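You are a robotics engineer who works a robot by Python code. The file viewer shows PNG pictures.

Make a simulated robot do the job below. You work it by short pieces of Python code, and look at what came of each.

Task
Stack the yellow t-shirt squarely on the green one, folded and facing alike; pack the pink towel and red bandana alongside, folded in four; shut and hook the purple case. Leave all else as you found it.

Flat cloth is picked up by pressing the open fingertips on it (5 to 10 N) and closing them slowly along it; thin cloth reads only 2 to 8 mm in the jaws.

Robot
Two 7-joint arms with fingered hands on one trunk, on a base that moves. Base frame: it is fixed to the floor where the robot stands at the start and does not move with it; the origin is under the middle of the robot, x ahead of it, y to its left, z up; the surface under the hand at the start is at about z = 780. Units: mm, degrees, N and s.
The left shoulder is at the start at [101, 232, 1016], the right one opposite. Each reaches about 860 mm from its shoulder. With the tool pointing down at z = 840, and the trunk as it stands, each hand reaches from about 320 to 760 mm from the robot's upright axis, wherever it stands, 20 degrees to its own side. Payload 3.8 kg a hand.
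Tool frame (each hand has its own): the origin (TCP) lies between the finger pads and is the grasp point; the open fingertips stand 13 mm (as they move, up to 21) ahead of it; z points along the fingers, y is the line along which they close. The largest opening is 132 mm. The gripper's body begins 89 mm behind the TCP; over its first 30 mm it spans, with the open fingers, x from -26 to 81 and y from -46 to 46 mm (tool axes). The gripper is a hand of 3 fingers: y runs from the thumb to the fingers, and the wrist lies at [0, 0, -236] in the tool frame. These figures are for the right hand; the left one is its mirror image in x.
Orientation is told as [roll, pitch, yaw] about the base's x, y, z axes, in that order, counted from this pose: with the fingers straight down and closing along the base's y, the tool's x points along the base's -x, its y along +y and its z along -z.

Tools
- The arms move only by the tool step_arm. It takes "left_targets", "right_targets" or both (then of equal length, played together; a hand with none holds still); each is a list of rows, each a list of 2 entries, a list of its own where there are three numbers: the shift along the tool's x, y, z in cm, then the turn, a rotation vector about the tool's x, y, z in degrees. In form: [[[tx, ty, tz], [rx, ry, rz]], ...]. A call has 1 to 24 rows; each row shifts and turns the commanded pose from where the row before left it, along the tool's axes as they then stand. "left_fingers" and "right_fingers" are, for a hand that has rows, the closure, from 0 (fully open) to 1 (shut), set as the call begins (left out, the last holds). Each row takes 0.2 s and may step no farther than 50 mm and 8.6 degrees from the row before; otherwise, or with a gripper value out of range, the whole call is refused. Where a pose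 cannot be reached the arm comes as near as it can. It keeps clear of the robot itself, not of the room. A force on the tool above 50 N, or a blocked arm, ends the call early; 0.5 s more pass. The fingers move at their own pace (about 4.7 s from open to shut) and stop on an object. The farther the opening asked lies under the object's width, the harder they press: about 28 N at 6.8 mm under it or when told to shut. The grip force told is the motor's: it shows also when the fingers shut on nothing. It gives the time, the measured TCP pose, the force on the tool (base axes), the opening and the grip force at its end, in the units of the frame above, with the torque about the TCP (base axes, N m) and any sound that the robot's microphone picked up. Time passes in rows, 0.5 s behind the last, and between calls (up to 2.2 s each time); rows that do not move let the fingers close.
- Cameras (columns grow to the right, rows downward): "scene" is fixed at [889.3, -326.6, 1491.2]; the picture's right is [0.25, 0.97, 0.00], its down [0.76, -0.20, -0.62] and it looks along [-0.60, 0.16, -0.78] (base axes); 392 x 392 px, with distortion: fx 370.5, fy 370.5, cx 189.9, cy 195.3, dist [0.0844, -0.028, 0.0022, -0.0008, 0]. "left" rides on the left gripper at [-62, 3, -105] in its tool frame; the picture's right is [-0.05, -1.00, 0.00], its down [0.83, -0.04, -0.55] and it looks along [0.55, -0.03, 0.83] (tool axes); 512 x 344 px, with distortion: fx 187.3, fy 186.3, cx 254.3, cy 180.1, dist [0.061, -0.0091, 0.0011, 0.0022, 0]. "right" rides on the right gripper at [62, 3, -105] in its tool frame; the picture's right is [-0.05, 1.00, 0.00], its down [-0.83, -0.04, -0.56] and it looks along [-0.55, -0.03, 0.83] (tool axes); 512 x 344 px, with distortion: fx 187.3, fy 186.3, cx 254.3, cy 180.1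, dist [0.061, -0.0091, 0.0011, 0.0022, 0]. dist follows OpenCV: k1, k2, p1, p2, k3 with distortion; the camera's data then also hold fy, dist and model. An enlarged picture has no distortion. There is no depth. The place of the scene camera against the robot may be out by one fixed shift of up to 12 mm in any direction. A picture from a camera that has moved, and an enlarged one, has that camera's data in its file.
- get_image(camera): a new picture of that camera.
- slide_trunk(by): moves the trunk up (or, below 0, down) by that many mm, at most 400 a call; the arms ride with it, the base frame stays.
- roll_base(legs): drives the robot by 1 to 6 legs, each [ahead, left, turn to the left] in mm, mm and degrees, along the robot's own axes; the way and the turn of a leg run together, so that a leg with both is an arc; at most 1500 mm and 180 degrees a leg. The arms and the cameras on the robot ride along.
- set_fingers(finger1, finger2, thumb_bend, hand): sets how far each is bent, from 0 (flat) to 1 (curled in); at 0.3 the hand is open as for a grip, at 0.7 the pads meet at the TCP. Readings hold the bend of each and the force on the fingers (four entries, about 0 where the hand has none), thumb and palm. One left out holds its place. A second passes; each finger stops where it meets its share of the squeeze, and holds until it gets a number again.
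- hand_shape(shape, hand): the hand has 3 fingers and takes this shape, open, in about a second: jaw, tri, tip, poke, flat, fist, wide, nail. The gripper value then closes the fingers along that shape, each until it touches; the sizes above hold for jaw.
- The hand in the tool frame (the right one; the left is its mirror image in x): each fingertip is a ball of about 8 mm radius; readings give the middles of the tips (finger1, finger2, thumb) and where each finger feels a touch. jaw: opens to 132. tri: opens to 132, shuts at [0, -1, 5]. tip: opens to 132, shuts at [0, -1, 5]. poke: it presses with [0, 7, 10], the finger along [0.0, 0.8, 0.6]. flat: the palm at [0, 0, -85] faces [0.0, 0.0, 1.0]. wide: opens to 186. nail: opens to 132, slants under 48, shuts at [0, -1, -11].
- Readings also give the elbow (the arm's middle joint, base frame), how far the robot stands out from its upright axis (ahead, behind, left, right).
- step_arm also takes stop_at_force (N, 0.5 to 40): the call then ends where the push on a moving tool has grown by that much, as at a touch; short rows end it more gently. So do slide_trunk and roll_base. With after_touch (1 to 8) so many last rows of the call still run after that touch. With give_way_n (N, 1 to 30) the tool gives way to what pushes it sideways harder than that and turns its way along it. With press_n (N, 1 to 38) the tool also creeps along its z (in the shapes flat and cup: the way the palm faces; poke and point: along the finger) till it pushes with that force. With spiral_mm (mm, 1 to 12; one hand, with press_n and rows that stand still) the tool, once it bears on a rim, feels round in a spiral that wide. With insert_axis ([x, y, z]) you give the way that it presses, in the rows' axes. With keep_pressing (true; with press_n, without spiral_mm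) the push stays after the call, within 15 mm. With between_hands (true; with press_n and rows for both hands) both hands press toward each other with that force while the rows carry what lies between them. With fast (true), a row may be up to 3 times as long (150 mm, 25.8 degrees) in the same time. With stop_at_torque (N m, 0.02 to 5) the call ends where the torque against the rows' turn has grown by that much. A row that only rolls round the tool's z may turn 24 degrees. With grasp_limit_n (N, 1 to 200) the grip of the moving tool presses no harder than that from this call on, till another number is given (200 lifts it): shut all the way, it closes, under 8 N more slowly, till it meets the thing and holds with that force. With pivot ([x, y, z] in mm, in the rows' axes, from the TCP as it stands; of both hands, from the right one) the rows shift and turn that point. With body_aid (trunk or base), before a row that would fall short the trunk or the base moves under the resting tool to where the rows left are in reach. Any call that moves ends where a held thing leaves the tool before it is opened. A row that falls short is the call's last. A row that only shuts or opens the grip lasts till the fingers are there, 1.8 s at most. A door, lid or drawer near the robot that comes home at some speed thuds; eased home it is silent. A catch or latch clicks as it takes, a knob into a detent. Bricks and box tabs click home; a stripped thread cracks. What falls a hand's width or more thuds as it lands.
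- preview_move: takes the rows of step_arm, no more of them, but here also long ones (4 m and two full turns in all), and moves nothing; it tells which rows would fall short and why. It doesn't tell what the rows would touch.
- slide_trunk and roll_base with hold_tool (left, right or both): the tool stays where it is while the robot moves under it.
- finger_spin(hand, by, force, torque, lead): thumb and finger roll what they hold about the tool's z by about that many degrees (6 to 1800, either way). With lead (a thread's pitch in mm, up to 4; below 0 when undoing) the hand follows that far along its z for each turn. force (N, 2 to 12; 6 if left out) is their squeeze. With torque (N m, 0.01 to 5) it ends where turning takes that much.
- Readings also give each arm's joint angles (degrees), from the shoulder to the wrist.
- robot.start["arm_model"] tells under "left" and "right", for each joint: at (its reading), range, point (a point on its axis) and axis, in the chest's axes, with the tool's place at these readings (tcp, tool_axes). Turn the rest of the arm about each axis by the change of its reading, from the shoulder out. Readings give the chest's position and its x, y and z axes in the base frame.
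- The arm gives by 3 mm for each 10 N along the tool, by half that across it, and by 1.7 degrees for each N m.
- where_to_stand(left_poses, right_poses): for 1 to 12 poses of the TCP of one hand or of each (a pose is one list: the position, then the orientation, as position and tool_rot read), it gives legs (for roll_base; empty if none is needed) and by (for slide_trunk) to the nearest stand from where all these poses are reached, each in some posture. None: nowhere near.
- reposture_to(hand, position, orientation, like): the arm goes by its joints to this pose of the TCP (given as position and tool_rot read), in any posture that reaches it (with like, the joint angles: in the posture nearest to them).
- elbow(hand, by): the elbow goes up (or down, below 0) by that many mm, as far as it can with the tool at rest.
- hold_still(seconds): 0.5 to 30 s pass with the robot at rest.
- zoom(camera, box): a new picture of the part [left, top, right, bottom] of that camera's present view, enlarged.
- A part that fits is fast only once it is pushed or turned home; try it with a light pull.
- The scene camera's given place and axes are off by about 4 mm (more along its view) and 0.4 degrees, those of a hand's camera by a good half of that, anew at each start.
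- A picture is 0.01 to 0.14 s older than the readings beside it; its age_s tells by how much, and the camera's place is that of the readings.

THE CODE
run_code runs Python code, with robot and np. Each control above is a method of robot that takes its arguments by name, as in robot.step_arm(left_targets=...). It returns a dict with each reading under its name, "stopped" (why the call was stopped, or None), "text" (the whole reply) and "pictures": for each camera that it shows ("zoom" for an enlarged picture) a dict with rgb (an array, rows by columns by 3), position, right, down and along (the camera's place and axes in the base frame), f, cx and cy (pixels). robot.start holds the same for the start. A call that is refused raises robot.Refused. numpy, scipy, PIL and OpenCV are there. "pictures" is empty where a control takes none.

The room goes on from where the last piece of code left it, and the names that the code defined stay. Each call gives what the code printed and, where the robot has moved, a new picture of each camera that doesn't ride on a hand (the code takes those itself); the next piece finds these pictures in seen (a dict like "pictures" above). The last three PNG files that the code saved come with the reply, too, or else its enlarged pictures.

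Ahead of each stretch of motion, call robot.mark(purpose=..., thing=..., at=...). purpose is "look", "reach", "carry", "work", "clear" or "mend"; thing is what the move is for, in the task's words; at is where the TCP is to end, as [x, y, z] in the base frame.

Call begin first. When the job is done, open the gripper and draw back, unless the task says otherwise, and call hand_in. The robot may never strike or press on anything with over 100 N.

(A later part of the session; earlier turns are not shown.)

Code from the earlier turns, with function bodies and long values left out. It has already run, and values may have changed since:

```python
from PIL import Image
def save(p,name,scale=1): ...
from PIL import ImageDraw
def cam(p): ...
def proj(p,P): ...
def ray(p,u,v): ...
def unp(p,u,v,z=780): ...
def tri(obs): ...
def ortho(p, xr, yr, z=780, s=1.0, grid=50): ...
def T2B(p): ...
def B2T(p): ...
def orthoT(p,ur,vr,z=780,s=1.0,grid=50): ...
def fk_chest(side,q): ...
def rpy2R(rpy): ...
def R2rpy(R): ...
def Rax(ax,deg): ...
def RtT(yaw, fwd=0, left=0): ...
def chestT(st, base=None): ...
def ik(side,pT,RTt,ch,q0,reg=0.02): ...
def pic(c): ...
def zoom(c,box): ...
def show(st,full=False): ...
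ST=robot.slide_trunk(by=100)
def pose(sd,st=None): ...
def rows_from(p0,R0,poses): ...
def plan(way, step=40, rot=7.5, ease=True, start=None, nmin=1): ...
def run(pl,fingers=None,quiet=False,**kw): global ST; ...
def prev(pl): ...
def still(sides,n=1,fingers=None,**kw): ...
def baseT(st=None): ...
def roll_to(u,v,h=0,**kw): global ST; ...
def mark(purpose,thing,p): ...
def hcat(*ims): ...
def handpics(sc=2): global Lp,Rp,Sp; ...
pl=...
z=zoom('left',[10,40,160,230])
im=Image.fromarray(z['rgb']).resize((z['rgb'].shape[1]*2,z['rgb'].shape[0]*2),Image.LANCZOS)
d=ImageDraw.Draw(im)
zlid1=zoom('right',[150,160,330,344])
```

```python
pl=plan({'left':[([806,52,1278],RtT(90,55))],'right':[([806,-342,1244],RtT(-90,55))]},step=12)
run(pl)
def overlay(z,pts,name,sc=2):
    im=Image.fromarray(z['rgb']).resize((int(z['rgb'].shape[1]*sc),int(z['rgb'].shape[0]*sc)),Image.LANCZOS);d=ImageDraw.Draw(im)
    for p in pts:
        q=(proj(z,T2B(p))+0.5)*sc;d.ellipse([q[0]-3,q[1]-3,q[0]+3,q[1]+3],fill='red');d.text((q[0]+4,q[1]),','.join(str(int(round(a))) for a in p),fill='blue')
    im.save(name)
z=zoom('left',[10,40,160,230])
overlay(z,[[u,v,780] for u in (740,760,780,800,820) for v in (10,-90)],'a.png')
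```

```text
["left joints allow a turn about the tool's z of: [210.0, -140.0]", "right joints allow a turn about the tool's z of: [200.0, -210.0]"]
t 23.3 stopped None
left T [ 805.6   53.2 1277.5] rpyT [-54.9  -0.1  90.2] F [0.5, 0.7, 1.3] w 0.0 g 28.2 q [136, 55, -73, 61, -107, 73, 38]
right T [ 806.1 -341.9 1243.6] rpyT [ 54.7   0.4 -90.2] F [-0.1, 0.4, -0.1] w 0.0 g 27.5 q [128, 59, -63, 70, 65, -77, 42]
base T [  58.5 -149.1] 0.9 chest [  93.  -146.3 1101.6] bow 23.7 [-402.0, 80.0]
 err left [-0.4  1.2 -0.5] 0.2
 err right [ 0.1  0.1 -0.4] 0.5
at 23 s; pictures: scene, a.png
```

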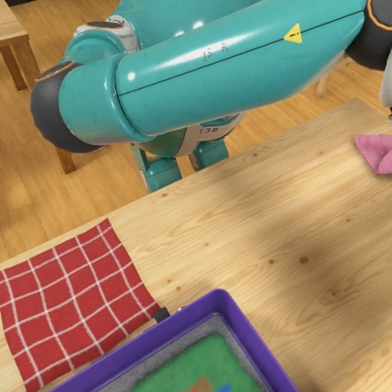

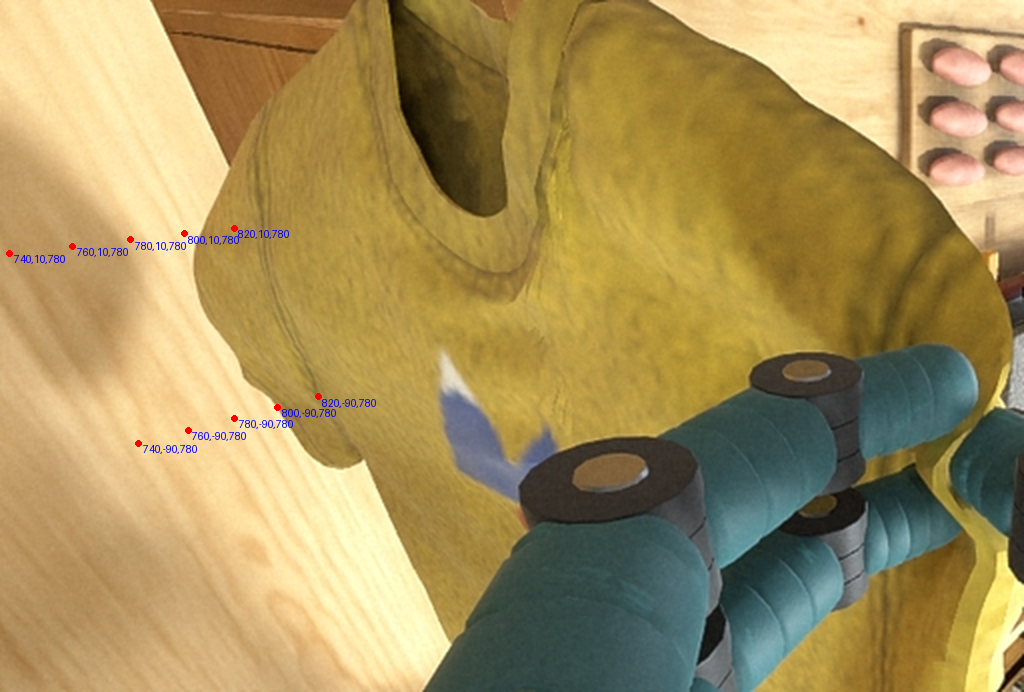

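```python
mark('work','yellow t-shirt',[490,-342,950])
wl=[(797,1252,55,0),(750,1222,54,-2),(697,1180,50,-4),(578,1080,38,-9),(480,980,22,-13)]
pl=plan({'left':[([u,52,z],RtT(90,f)) for u,z,f,du in wl],'right':[([u-du,-342,z-np.sqrt(34**2-du**2)],RtT(-90,f)) for u,z,f,du in wl]},step=22)
prev(pl)
run(pl)
handpics();save(Sp,'s.png',2.5)
```

```text
22 rows: every row is in reach
left fingertips at the last pose, as now bent (base frame): [[437.0, 200.0, 974.0], [444.0, 177.0, 974.0], [450.0, 191.0, 979.0]]
right fingertips at the last pose, as now bent (base frame): [[576.0, -172.0, 945.0], [583.0, -195.0, 944.0], [567.0, -187.0, 940.0]]
["left joints allow a turn about the tool's z of: [250.0, -90.0]", "right joints allow a turn about the tool's z of: [90.0, -250.0]"]
t 28.2 stopped None
left T [480.   51.7 980.3] rpyT [-21.9   0.1  90. ] F [-0.3, -0.1, 0.6] w 0.0 g 27.8 q [120, 84, -76, 139, -92, 82, 82]
right T [ 493.5 -344.2  947.3] rpyT [ 22.2  -0.4 -90. ] F [0.0, 0.4, 0.1] w 0.0 g 28.3 q [106, 84, -67, 140, 81, -85, 84]
base T [  58.4 -149.2] 1.0 chest [  92.5 -146.1 1102.6] bow 23.6 [-402.0, 80.0]
 err left [-0.  -0.3  0.3] 0.1
 err right [ 0.5 -2.2 -1.3] 0.4
at 28 s; pictures: scene, l.png, r.png, s.png
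```

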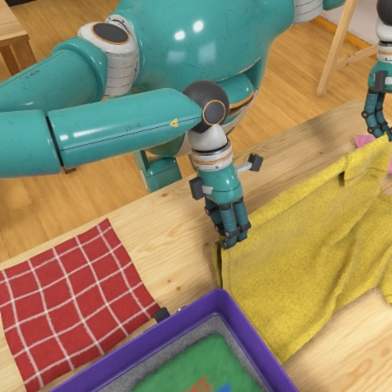

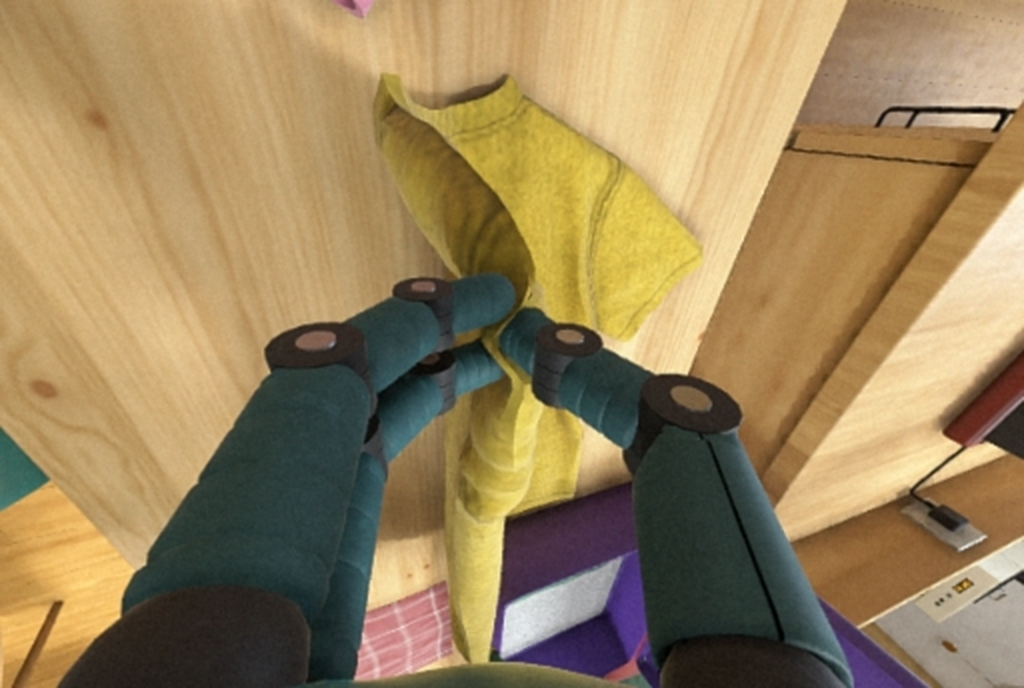

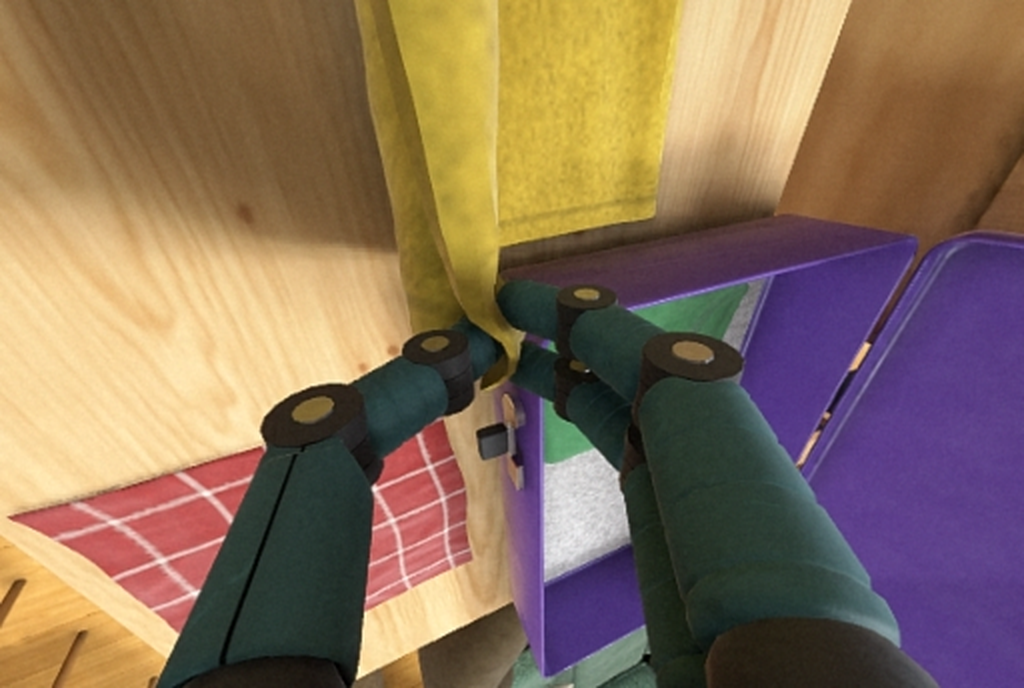

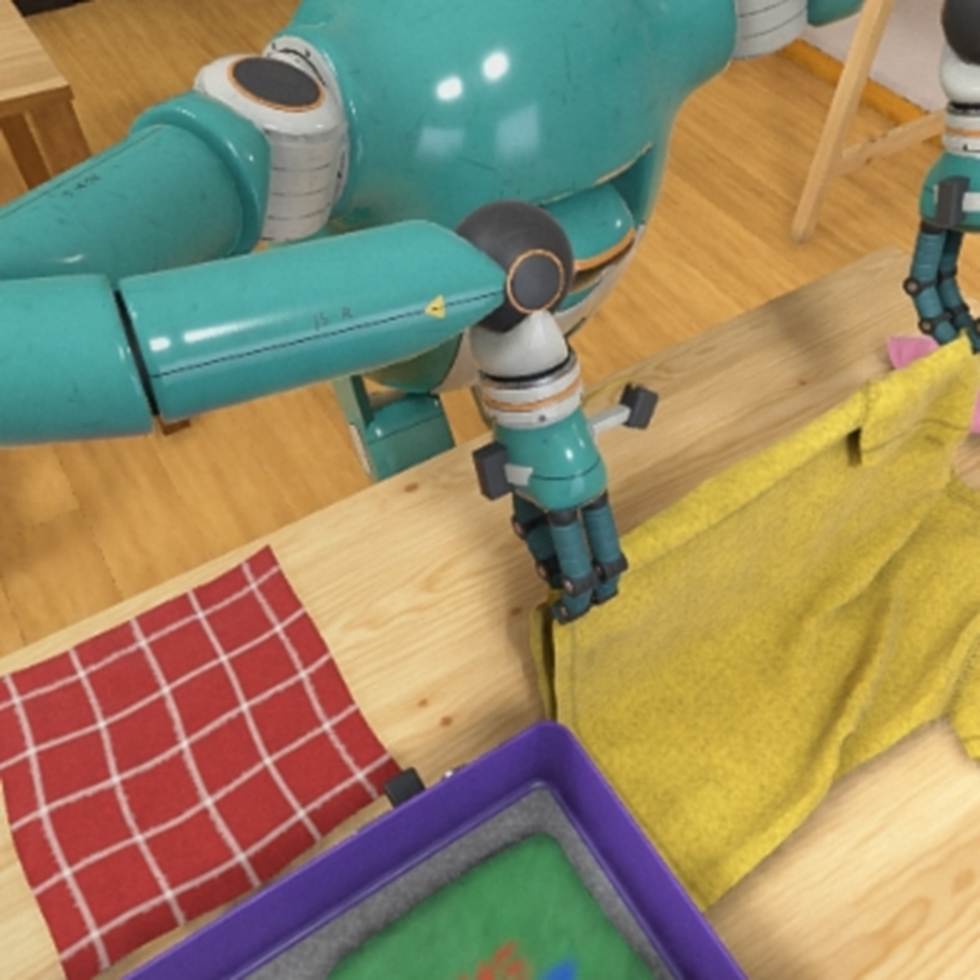

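```python
def maps(ps,ur,vr,z=782,s=1.2,name='o.png'):
    ims=[orthoT(p,ur,vr,z=z,s=s) for p in ps]
    hcat(*ims).save(name)
maps([Sp,Lp],(350,850),(-420,200),s=1.2)
zs=zoom('scene',[200,130,392,380]);save(zs,'a.png',2.5)
print(B2T(unp(Rp,655/2,217/2,782)))
```

```text
[ 692.32278479 -367.24049634  782.        ]
at 29 s; pictures: o.png, a.png
```

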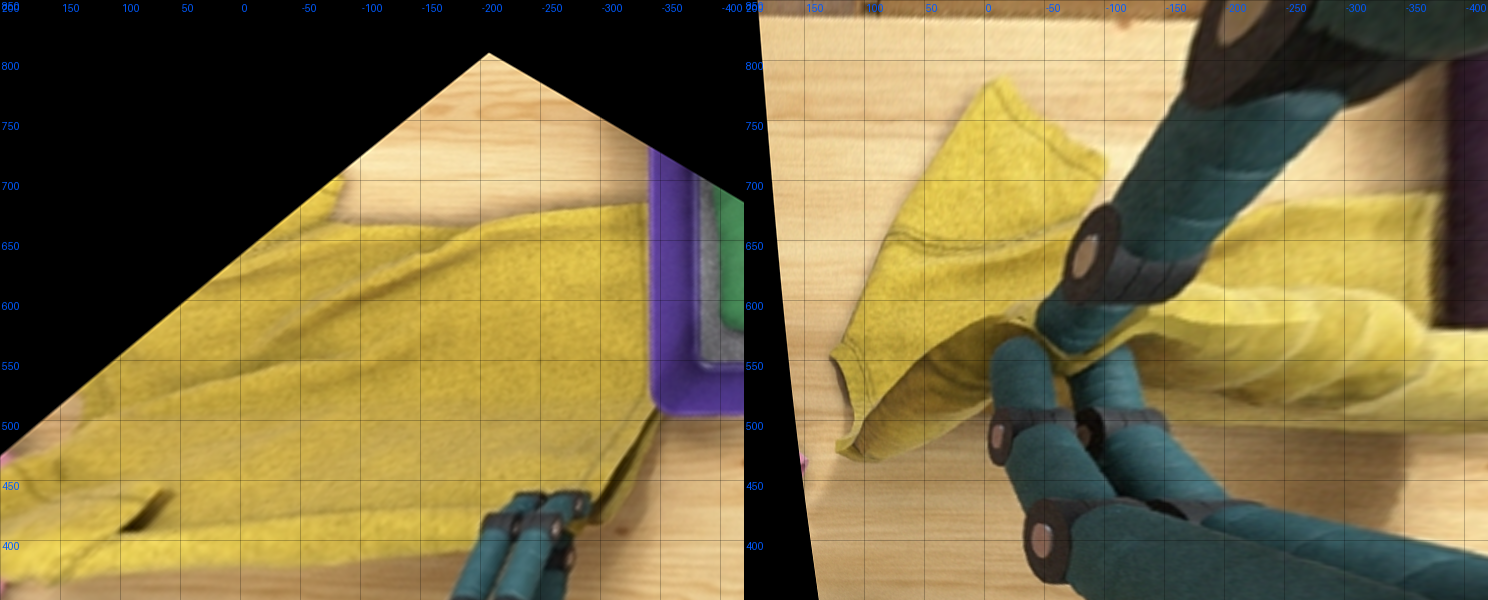

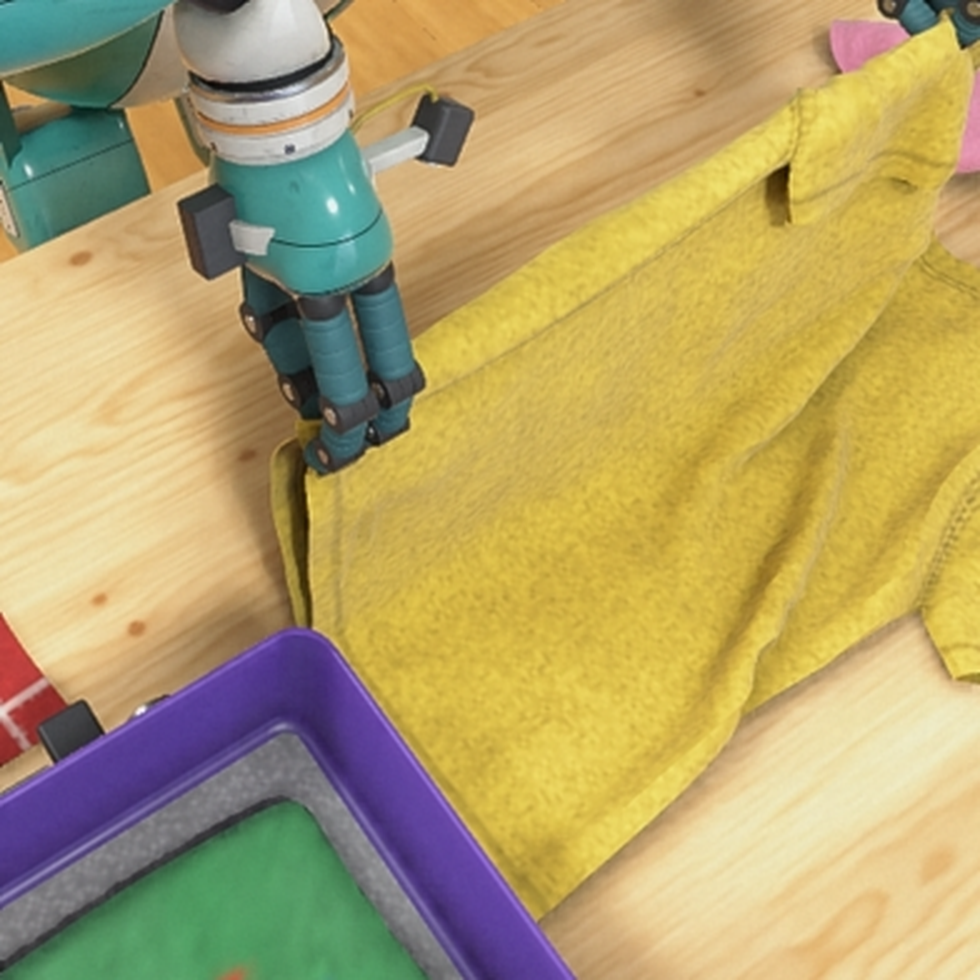

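```python
pl=plan({'left':[([450,53,945],RtT(90,10)),([418,54,905],RtT(90,-3))],'right':[([440,-344,910],RtT(-90,8)),([392,-344,858],RtT(-90,-5))]},step=20,rot=5)
prev(pl)
```

```text
8 rows: every row is in reach
left fingertips at the last pose, as now bent (base frame): [[375.0, 184.0, 901.0], [382.0, 161.0, 901.0], [389.0, 175.0, 901.0]]
right fingertips at the last pose, as now bent (base frame): [[477.0, -202.0, 853.0], [484.0, -225.0, 853.0], [467.0, -217.0, 855.0]]
at 29 s; pictures: scene
```

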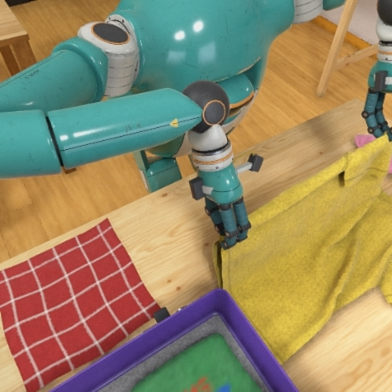

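```python
run(pl)
handpics()
maps([Sp,Lp],(300,850),(-420,200),s=1.2)
zs=zoom('scene',[190,130,392,380]);save(zs,'a.png',2.5)
print(B2T(unp(Rp,655/2,217/2,782)))
save(Rp,'r.png',2)
```

```text
["left joints allow a turn about the tool's z of: [250.0, -90.0]", "right joints allow a turn about the tool's z of: [90.0, -250.0]"]
t 30.7 stopped None
left T [418.5  53.1 904.4] rpyT [ 2.9 -0.2 89.9] F [0.0, -0.3, 0.0] w 0.0 g 27.5 q [111, 80, -80, 134, -78, 82, 76]
right T [ 392.4 -344.6  857.7] rpyT [ -5.1   0.  -90. ] F [0.3, 0.4, -0.2] w 0.0 g 28.2 q [97, 80, -74, 139, 94, -82, 82]
base T [  58.4 -149.2] 0.9 chest [  92.1 -146.4 1103.8] bow 23.4 [-402.0, 80.0]
 err left [ 0.5 -0.9 -0.6] 0.2
 err right [ 0.4 -0.6 -0.3] 0.1
[ 451.36269844 -326.63159495  782.        ]
at 31 s; pictures: scene, o.png, a.png, r.png
```

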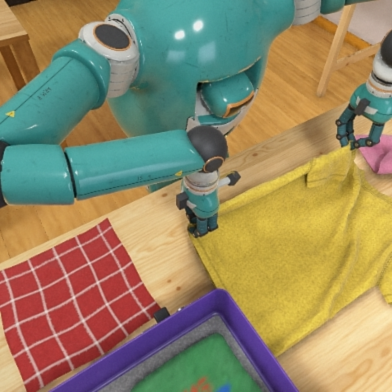

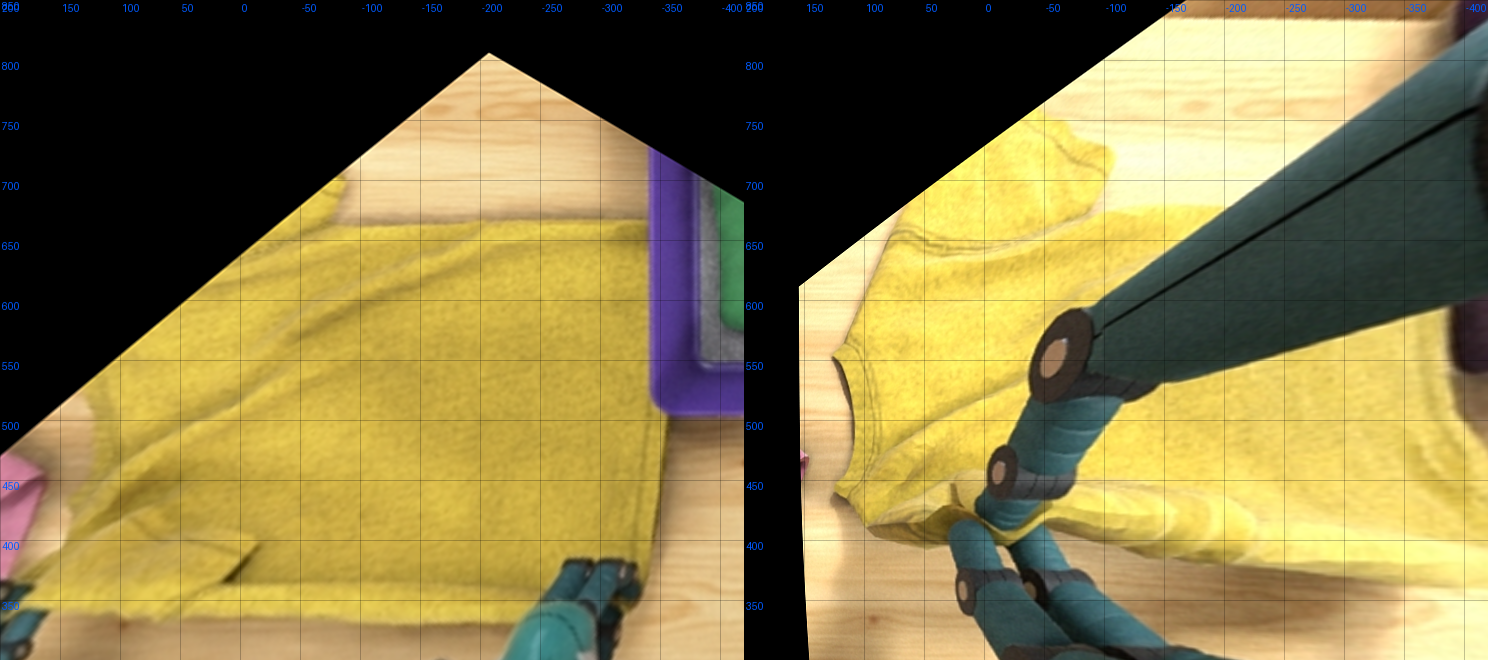

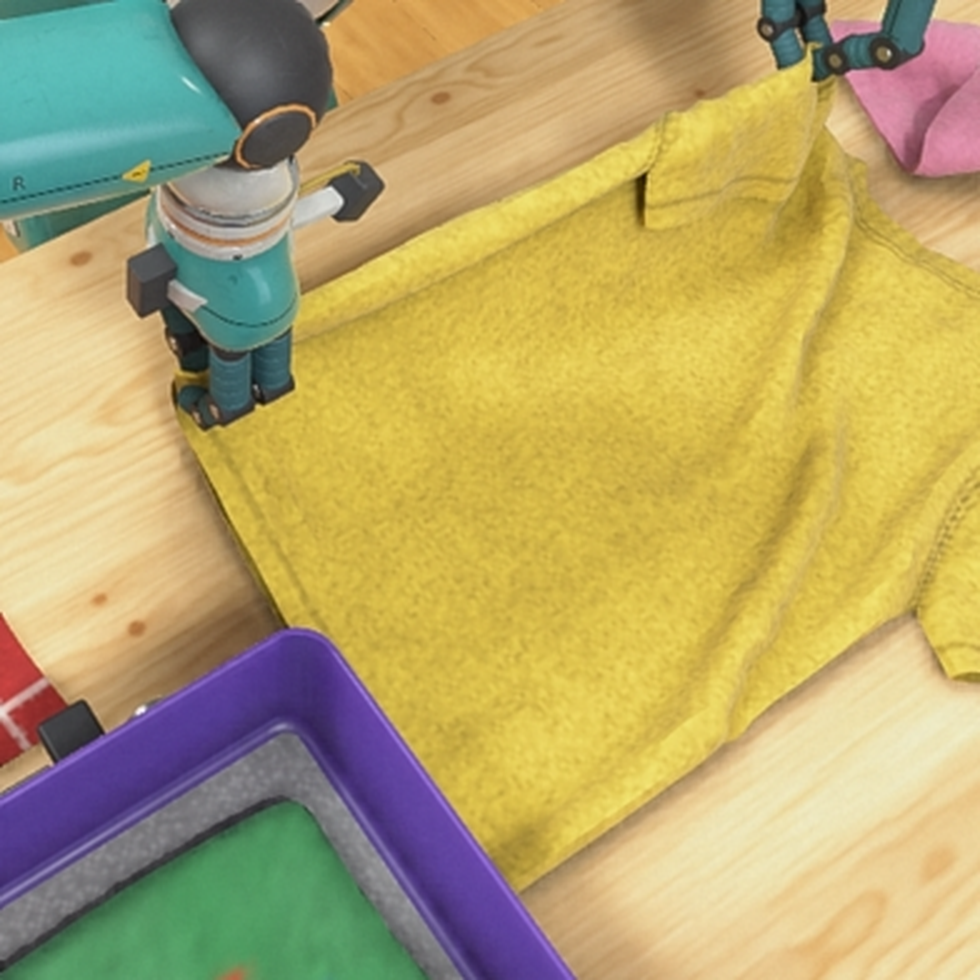

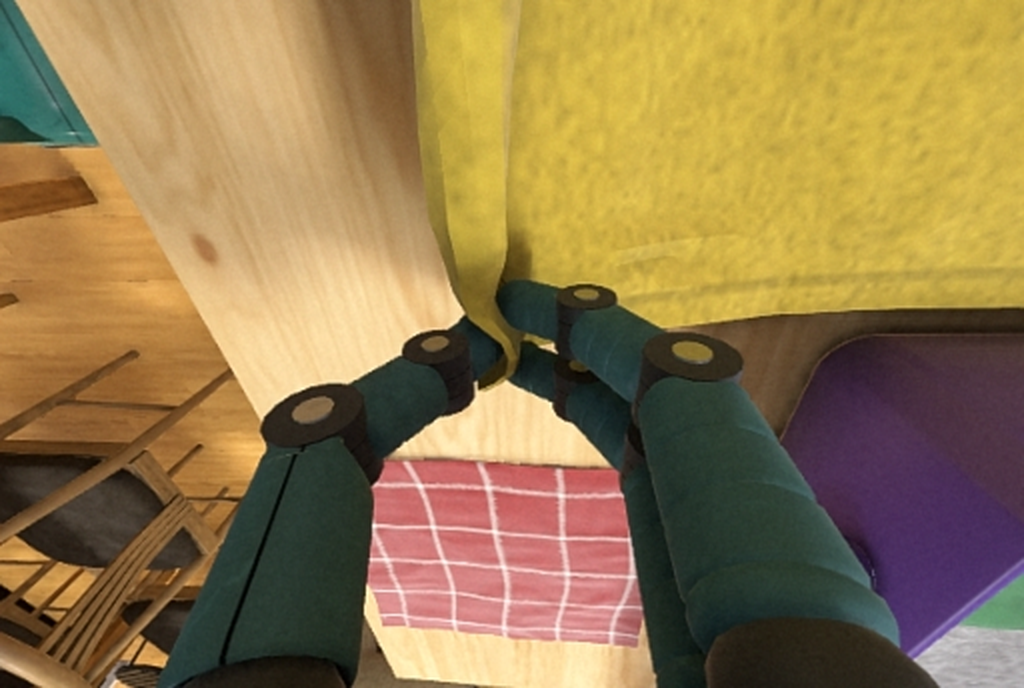

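```python
mark('work','yellow t-shirt',[429,-345,804])
pl=plan({'left':[([418,54,872],RtT(90,-6)),([440,53,832],RtT(90,-6)),([463,53,808],RtT(90,-2))],'right':[([392,-345,834],RtT(-90,-7)),([408,-345,816],RtT(-90,-6)),([430,-345,805],RtT(-90,-2))]},step=14,rot=5)
run(pl)
handpics()
maps([Sp,Lp],(300,850),(-420,200),s=1.2)
zs=zoom('scene',[190,130,392,380]);save(zs,'a.png',2.5)
hcat(Image.fromarray(Lp['rgb']),Image.fromarray(Rp['rgb'])).resize((1536,516)).save('r.png')
```

```text
["left joints allow a turn about the tool's z of: [240.0, -100.0]", "right joints allow a turn about the tool's z of: [90.0, -250.0]"]
t 33.2 stopped None
left T [463.7  52.9 808.3] rpyT [ 1.9  0.3 89.8] F [0.1, -0.4, -0.1] w 0.0 g 27.8 q [103, 73, -89, 124, -92, 73, 73]
right T [ 430.2 -345.   805.9] rpyT [ -2.2   0.1 -89.9] F [-0.3, 0.0, 0.4] w 0.0 g 28.0 q [92, 76, -77, 132, 84, -78, 79]
base T [  58.4 -149.2] 0.9 chest [  92.7 -146.4 1102.1] bow 23.7 [-402.0, 80.0]
 err left [ 0.7 -0.1  0.3] 0.4
 err right [0.2 0.  0.9] 0.2
at 33 s; pictures: scene, o.png, a.png, r.png
```

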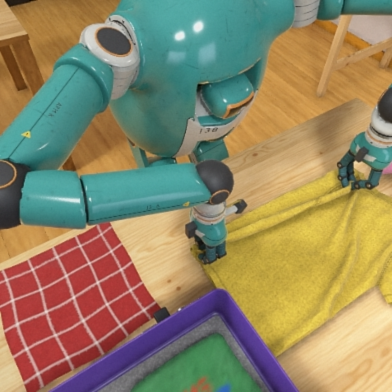

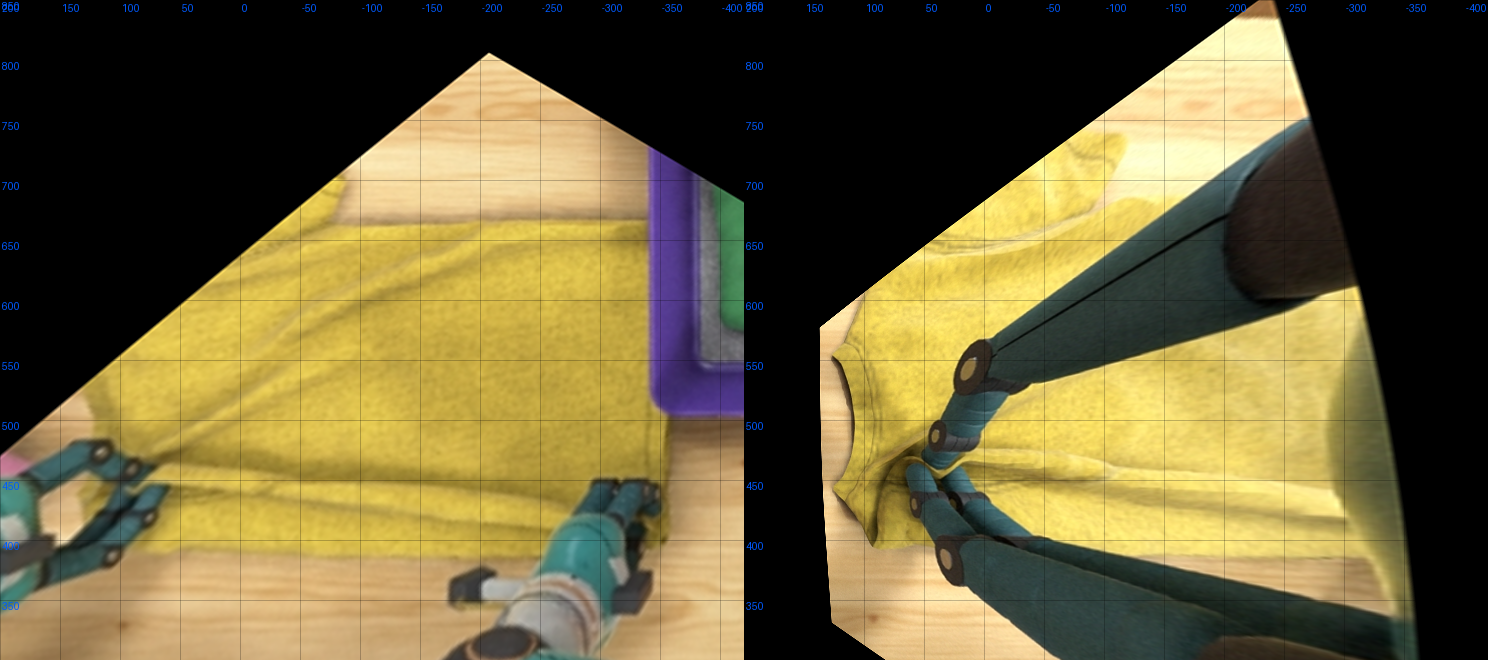

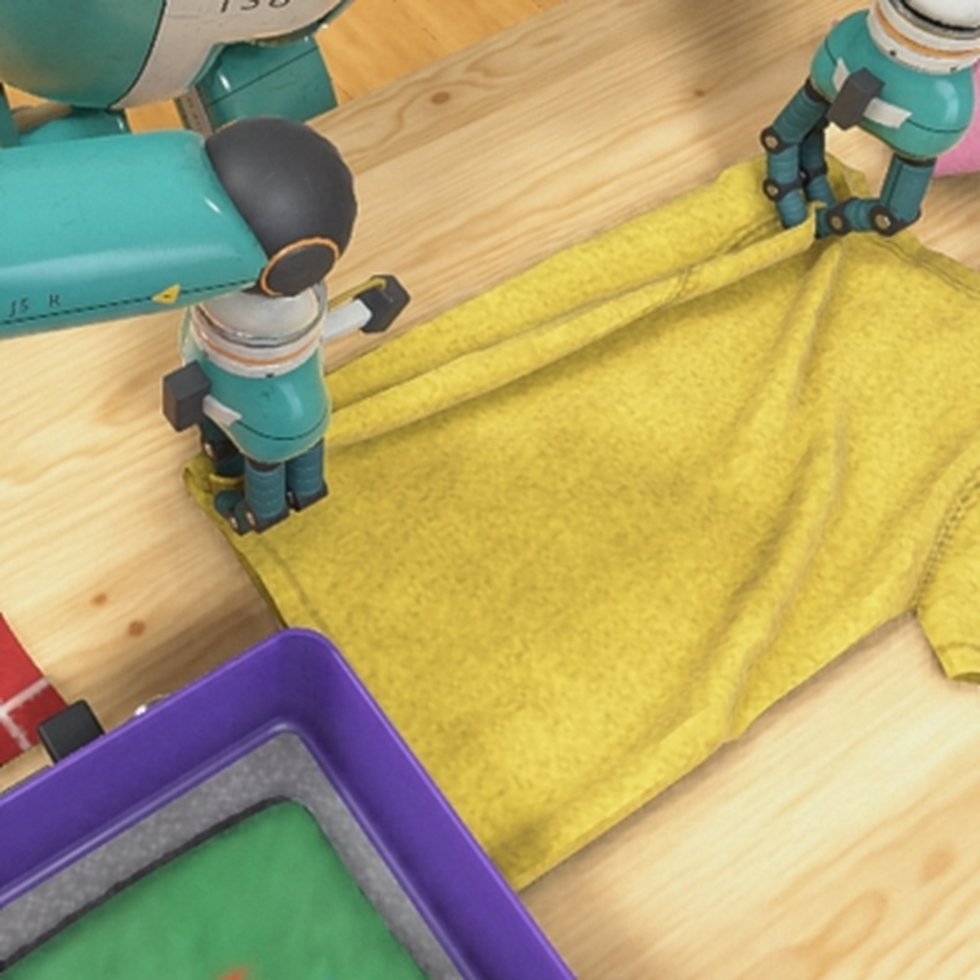

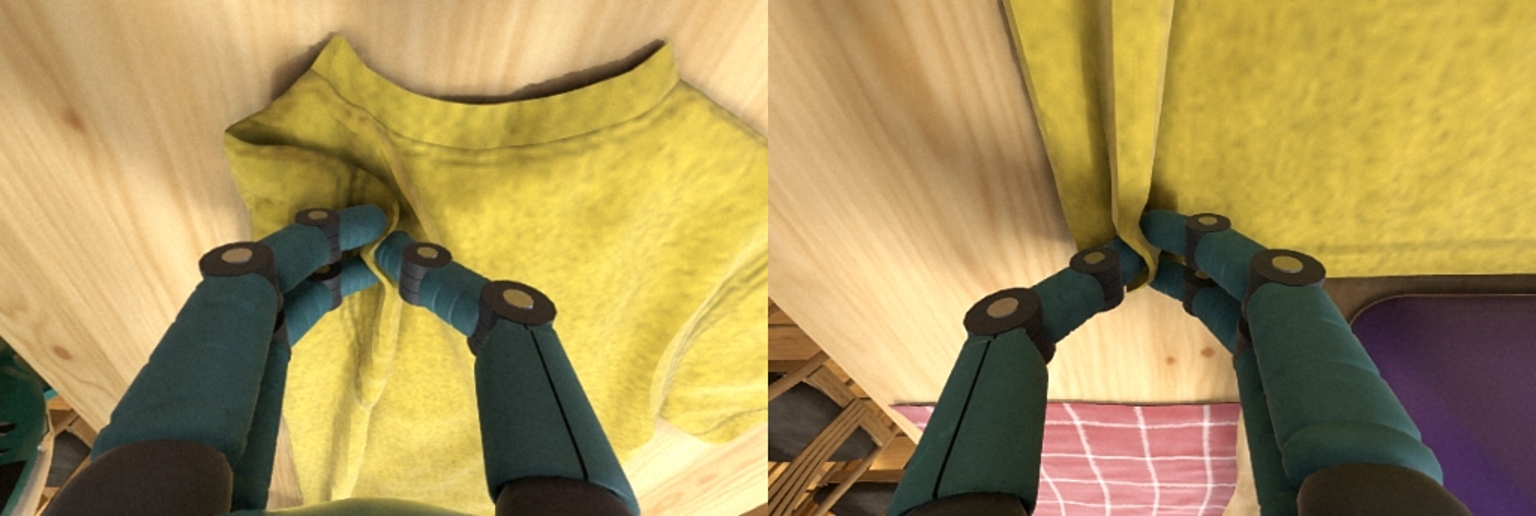

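```python
mark('clear','yellow t-shirt',[455,-345,803])
pL,_=pose('left');pR,_=pose('right')
pl={'left':[],'right':[]}
for i in range(1,10):
    du=min(i*2.9,25)
    pl['left'].append((np.array([pL[0]+du,53,805]),RtT(90,0)))
    pl['right'].append((np.array([pR[0]+du,-345,802.5]),RtT(-90,0)))
run(pl,{'left':0.63,'right':0.63})
handpics()
zs=zoom('scene',[190,130,392,380]);save(zs,'a.png',2.5)
```

```text
["left joints allow a turn about the tool's z of: [240.0, -100.0]", "right joints allow a turn about the tool's z of: [90.0, -250.0]"]
t 35.3 stopped None
left T [488.   52.7 805.1] rpyT [ 0.  -0.1 90.3] F [-0.2, -0.1, -0.3] w 49.3 g 0.0 q [103, 71, -88, 120, -93, 73, 72]
right T [ 455.4 -344.5  802.3] rpyT [  0.    0.  -89.9] F [0.0, 0.0, 0.2] w 38.6 g 0.8 q [93, 75, -78, 129, 82, -77, 77]
base T [  58.4 -149.2] 0.9 chest [  92.8 -146.3 1101.1] bow 23.8 [-402.0, 80.0]
 err left [-0.7 -0.3  0.1] 0.3
 err right [ 0.1  0.5 -0.2] 0.1
at 35 s; pictures: scene, l.png, r.png, a.png
```

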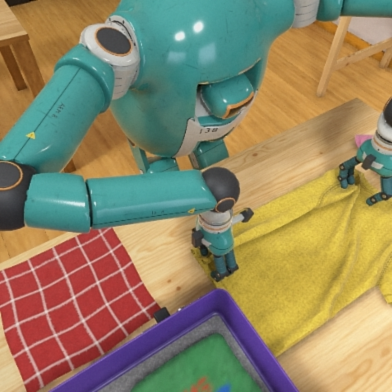

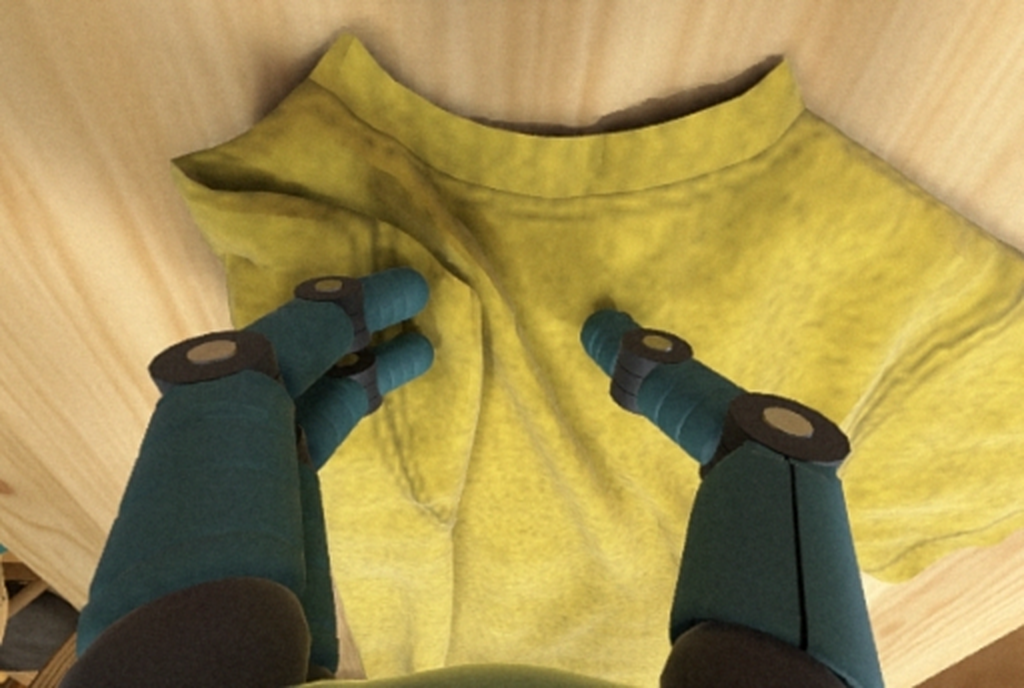

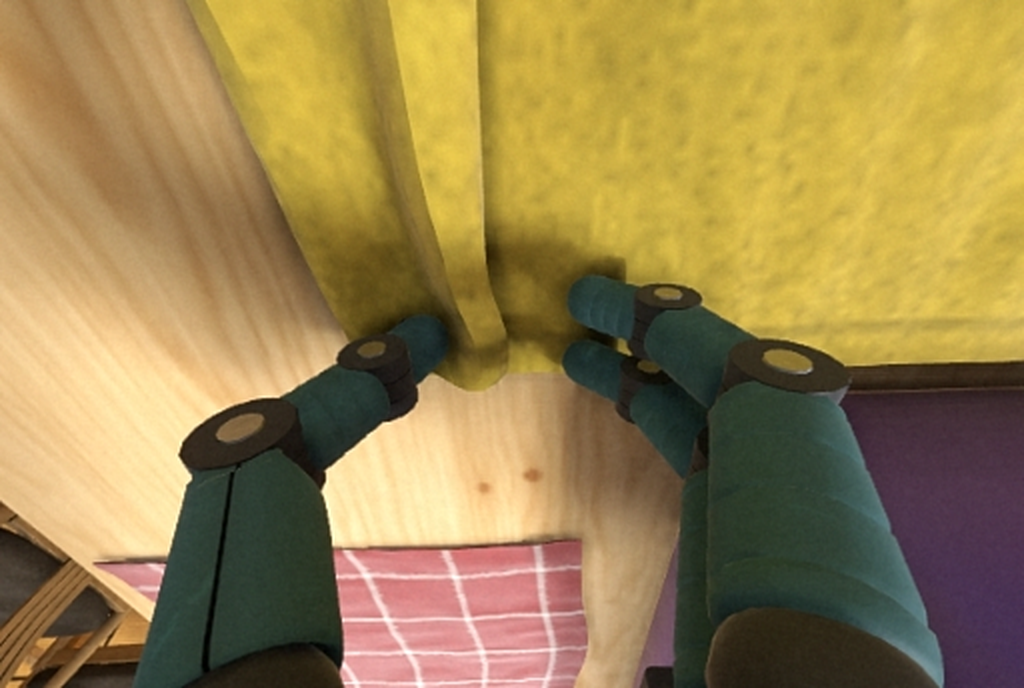

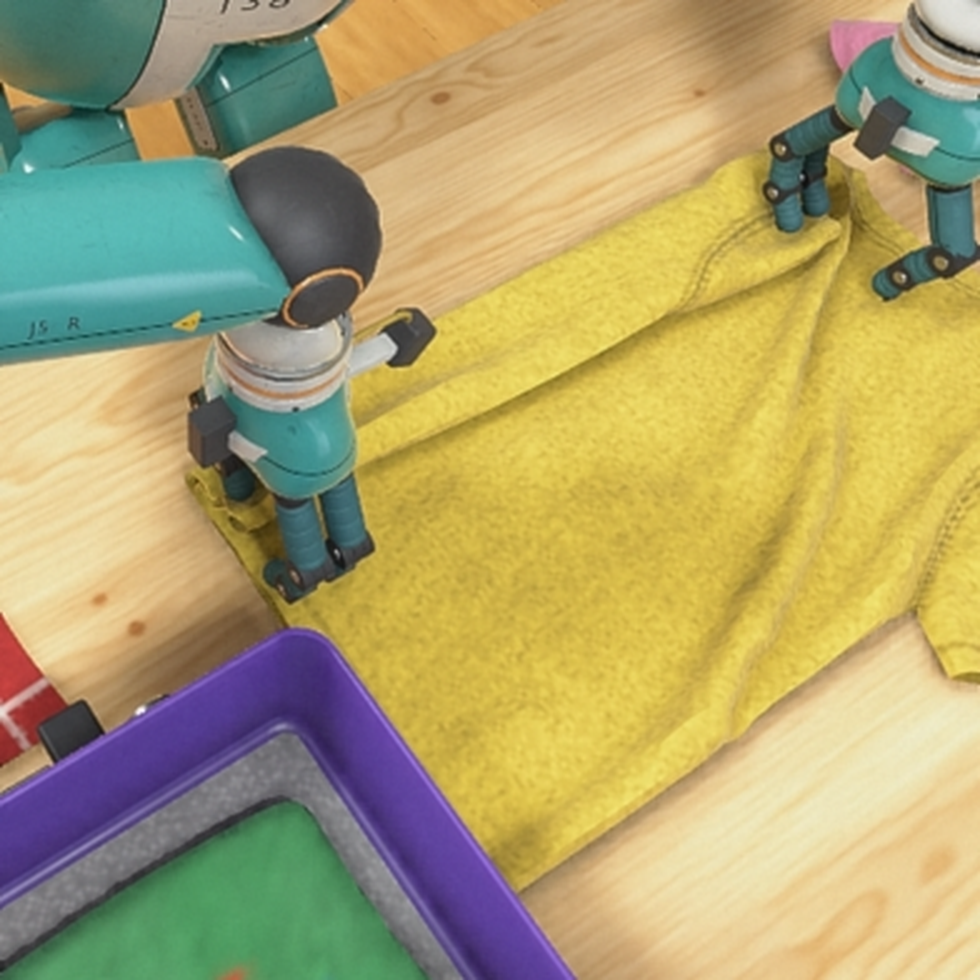

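```python
save(zoom('scene',[185,220,250,285]),'a.png',2.5)
save(zoom('right',[170,90,320,220]),'b.png',2)
ST=robot.hold_still(seconds=0.5) if False else ST
```

```text
at 35 s; pictures: a.png, b.png
```

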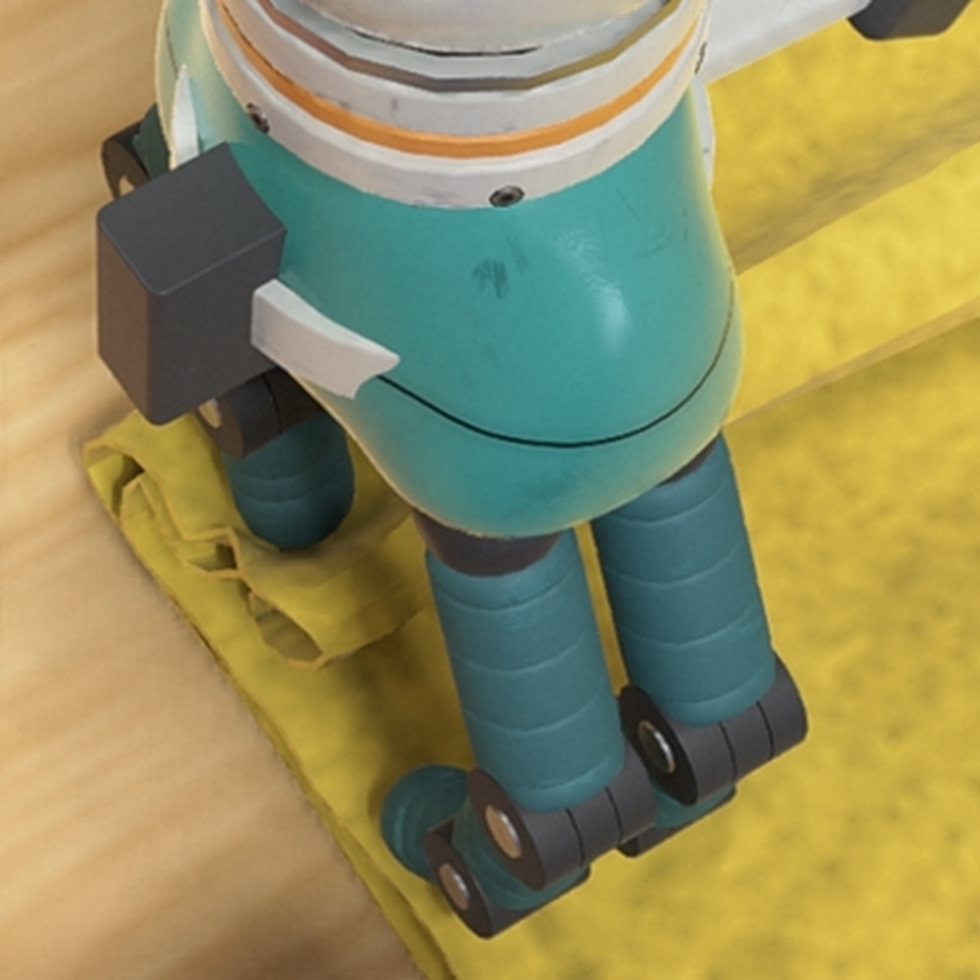

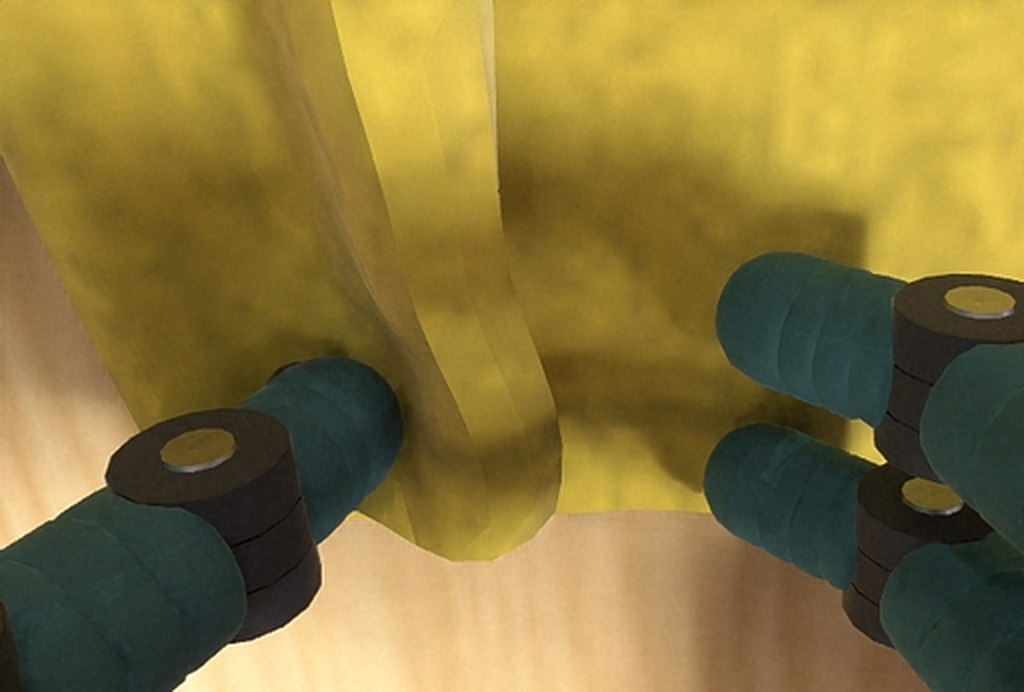

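```python
mark('reach','yellow t-shirt',[650,-343,850])
pl=plan({'left':[([500,52,850],RtT(90)),([620,40,880],RtT(90)),([730,15,865],RtT(90))],'right':[([464,-343,845],RtT(-90)),([560,-340,875],RtT(-90)),([648,-341,860],RtT(-90))]},step=35)
prev(pl)
run(pl)
handpics()
hcat(orthoT(Lp,(520,830),(-150,170),z=783,s=2.2),orthoT(Rp,(520,830),(-450,-200),z=783,s=2.2)).save('o.png')
```

```text
10 rows: every row is in reach
left fingertips at the last pose, as now bent (base frame): [[659.0, 230.0, 860.0], [666.0, 207.0, 860.0], [725.0, 238.0, 861.0]]
right fingertips at the last pose, as now bent (base frame): [[740.0, -118.0, 856.0], [747.0, -141.0, 856.0], [692.0, -145.0, 857.0]]
["left joints allow a turn about the tool's z of: [200.0, -140.0]", "right joints allow a turn about the tool's z of: [120.0, -220.0]"]
t 37.8 stopped None
left T [730.4  15.2 865.1] rpyT [ 0.2  0.  89.7] F [-0.2, -0.2, -0.1] w 49.3 g 0.1 q [112, 35, -84, 41, -81, 86, 28]
right T [ 647.3 -340.6  861. ] rpyT [  0.2   0.2 -89.8] F [0.3, 0.0, 0.0] w 48.2 g 0.1 q [102, 59, -74, 82, 92, -86, 47]
base T [  58.4 -149.2] 1.0 chest [  92.2 -146.4 1103.6] bow 23.5 [-402.0, 80.0]
 err left [0.4 0.2 0.1] 0.4
 err right [-0.7  0.4  1. ] 0.3
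at 38 s; pictures: scene, l.png, r.png, o.png
```

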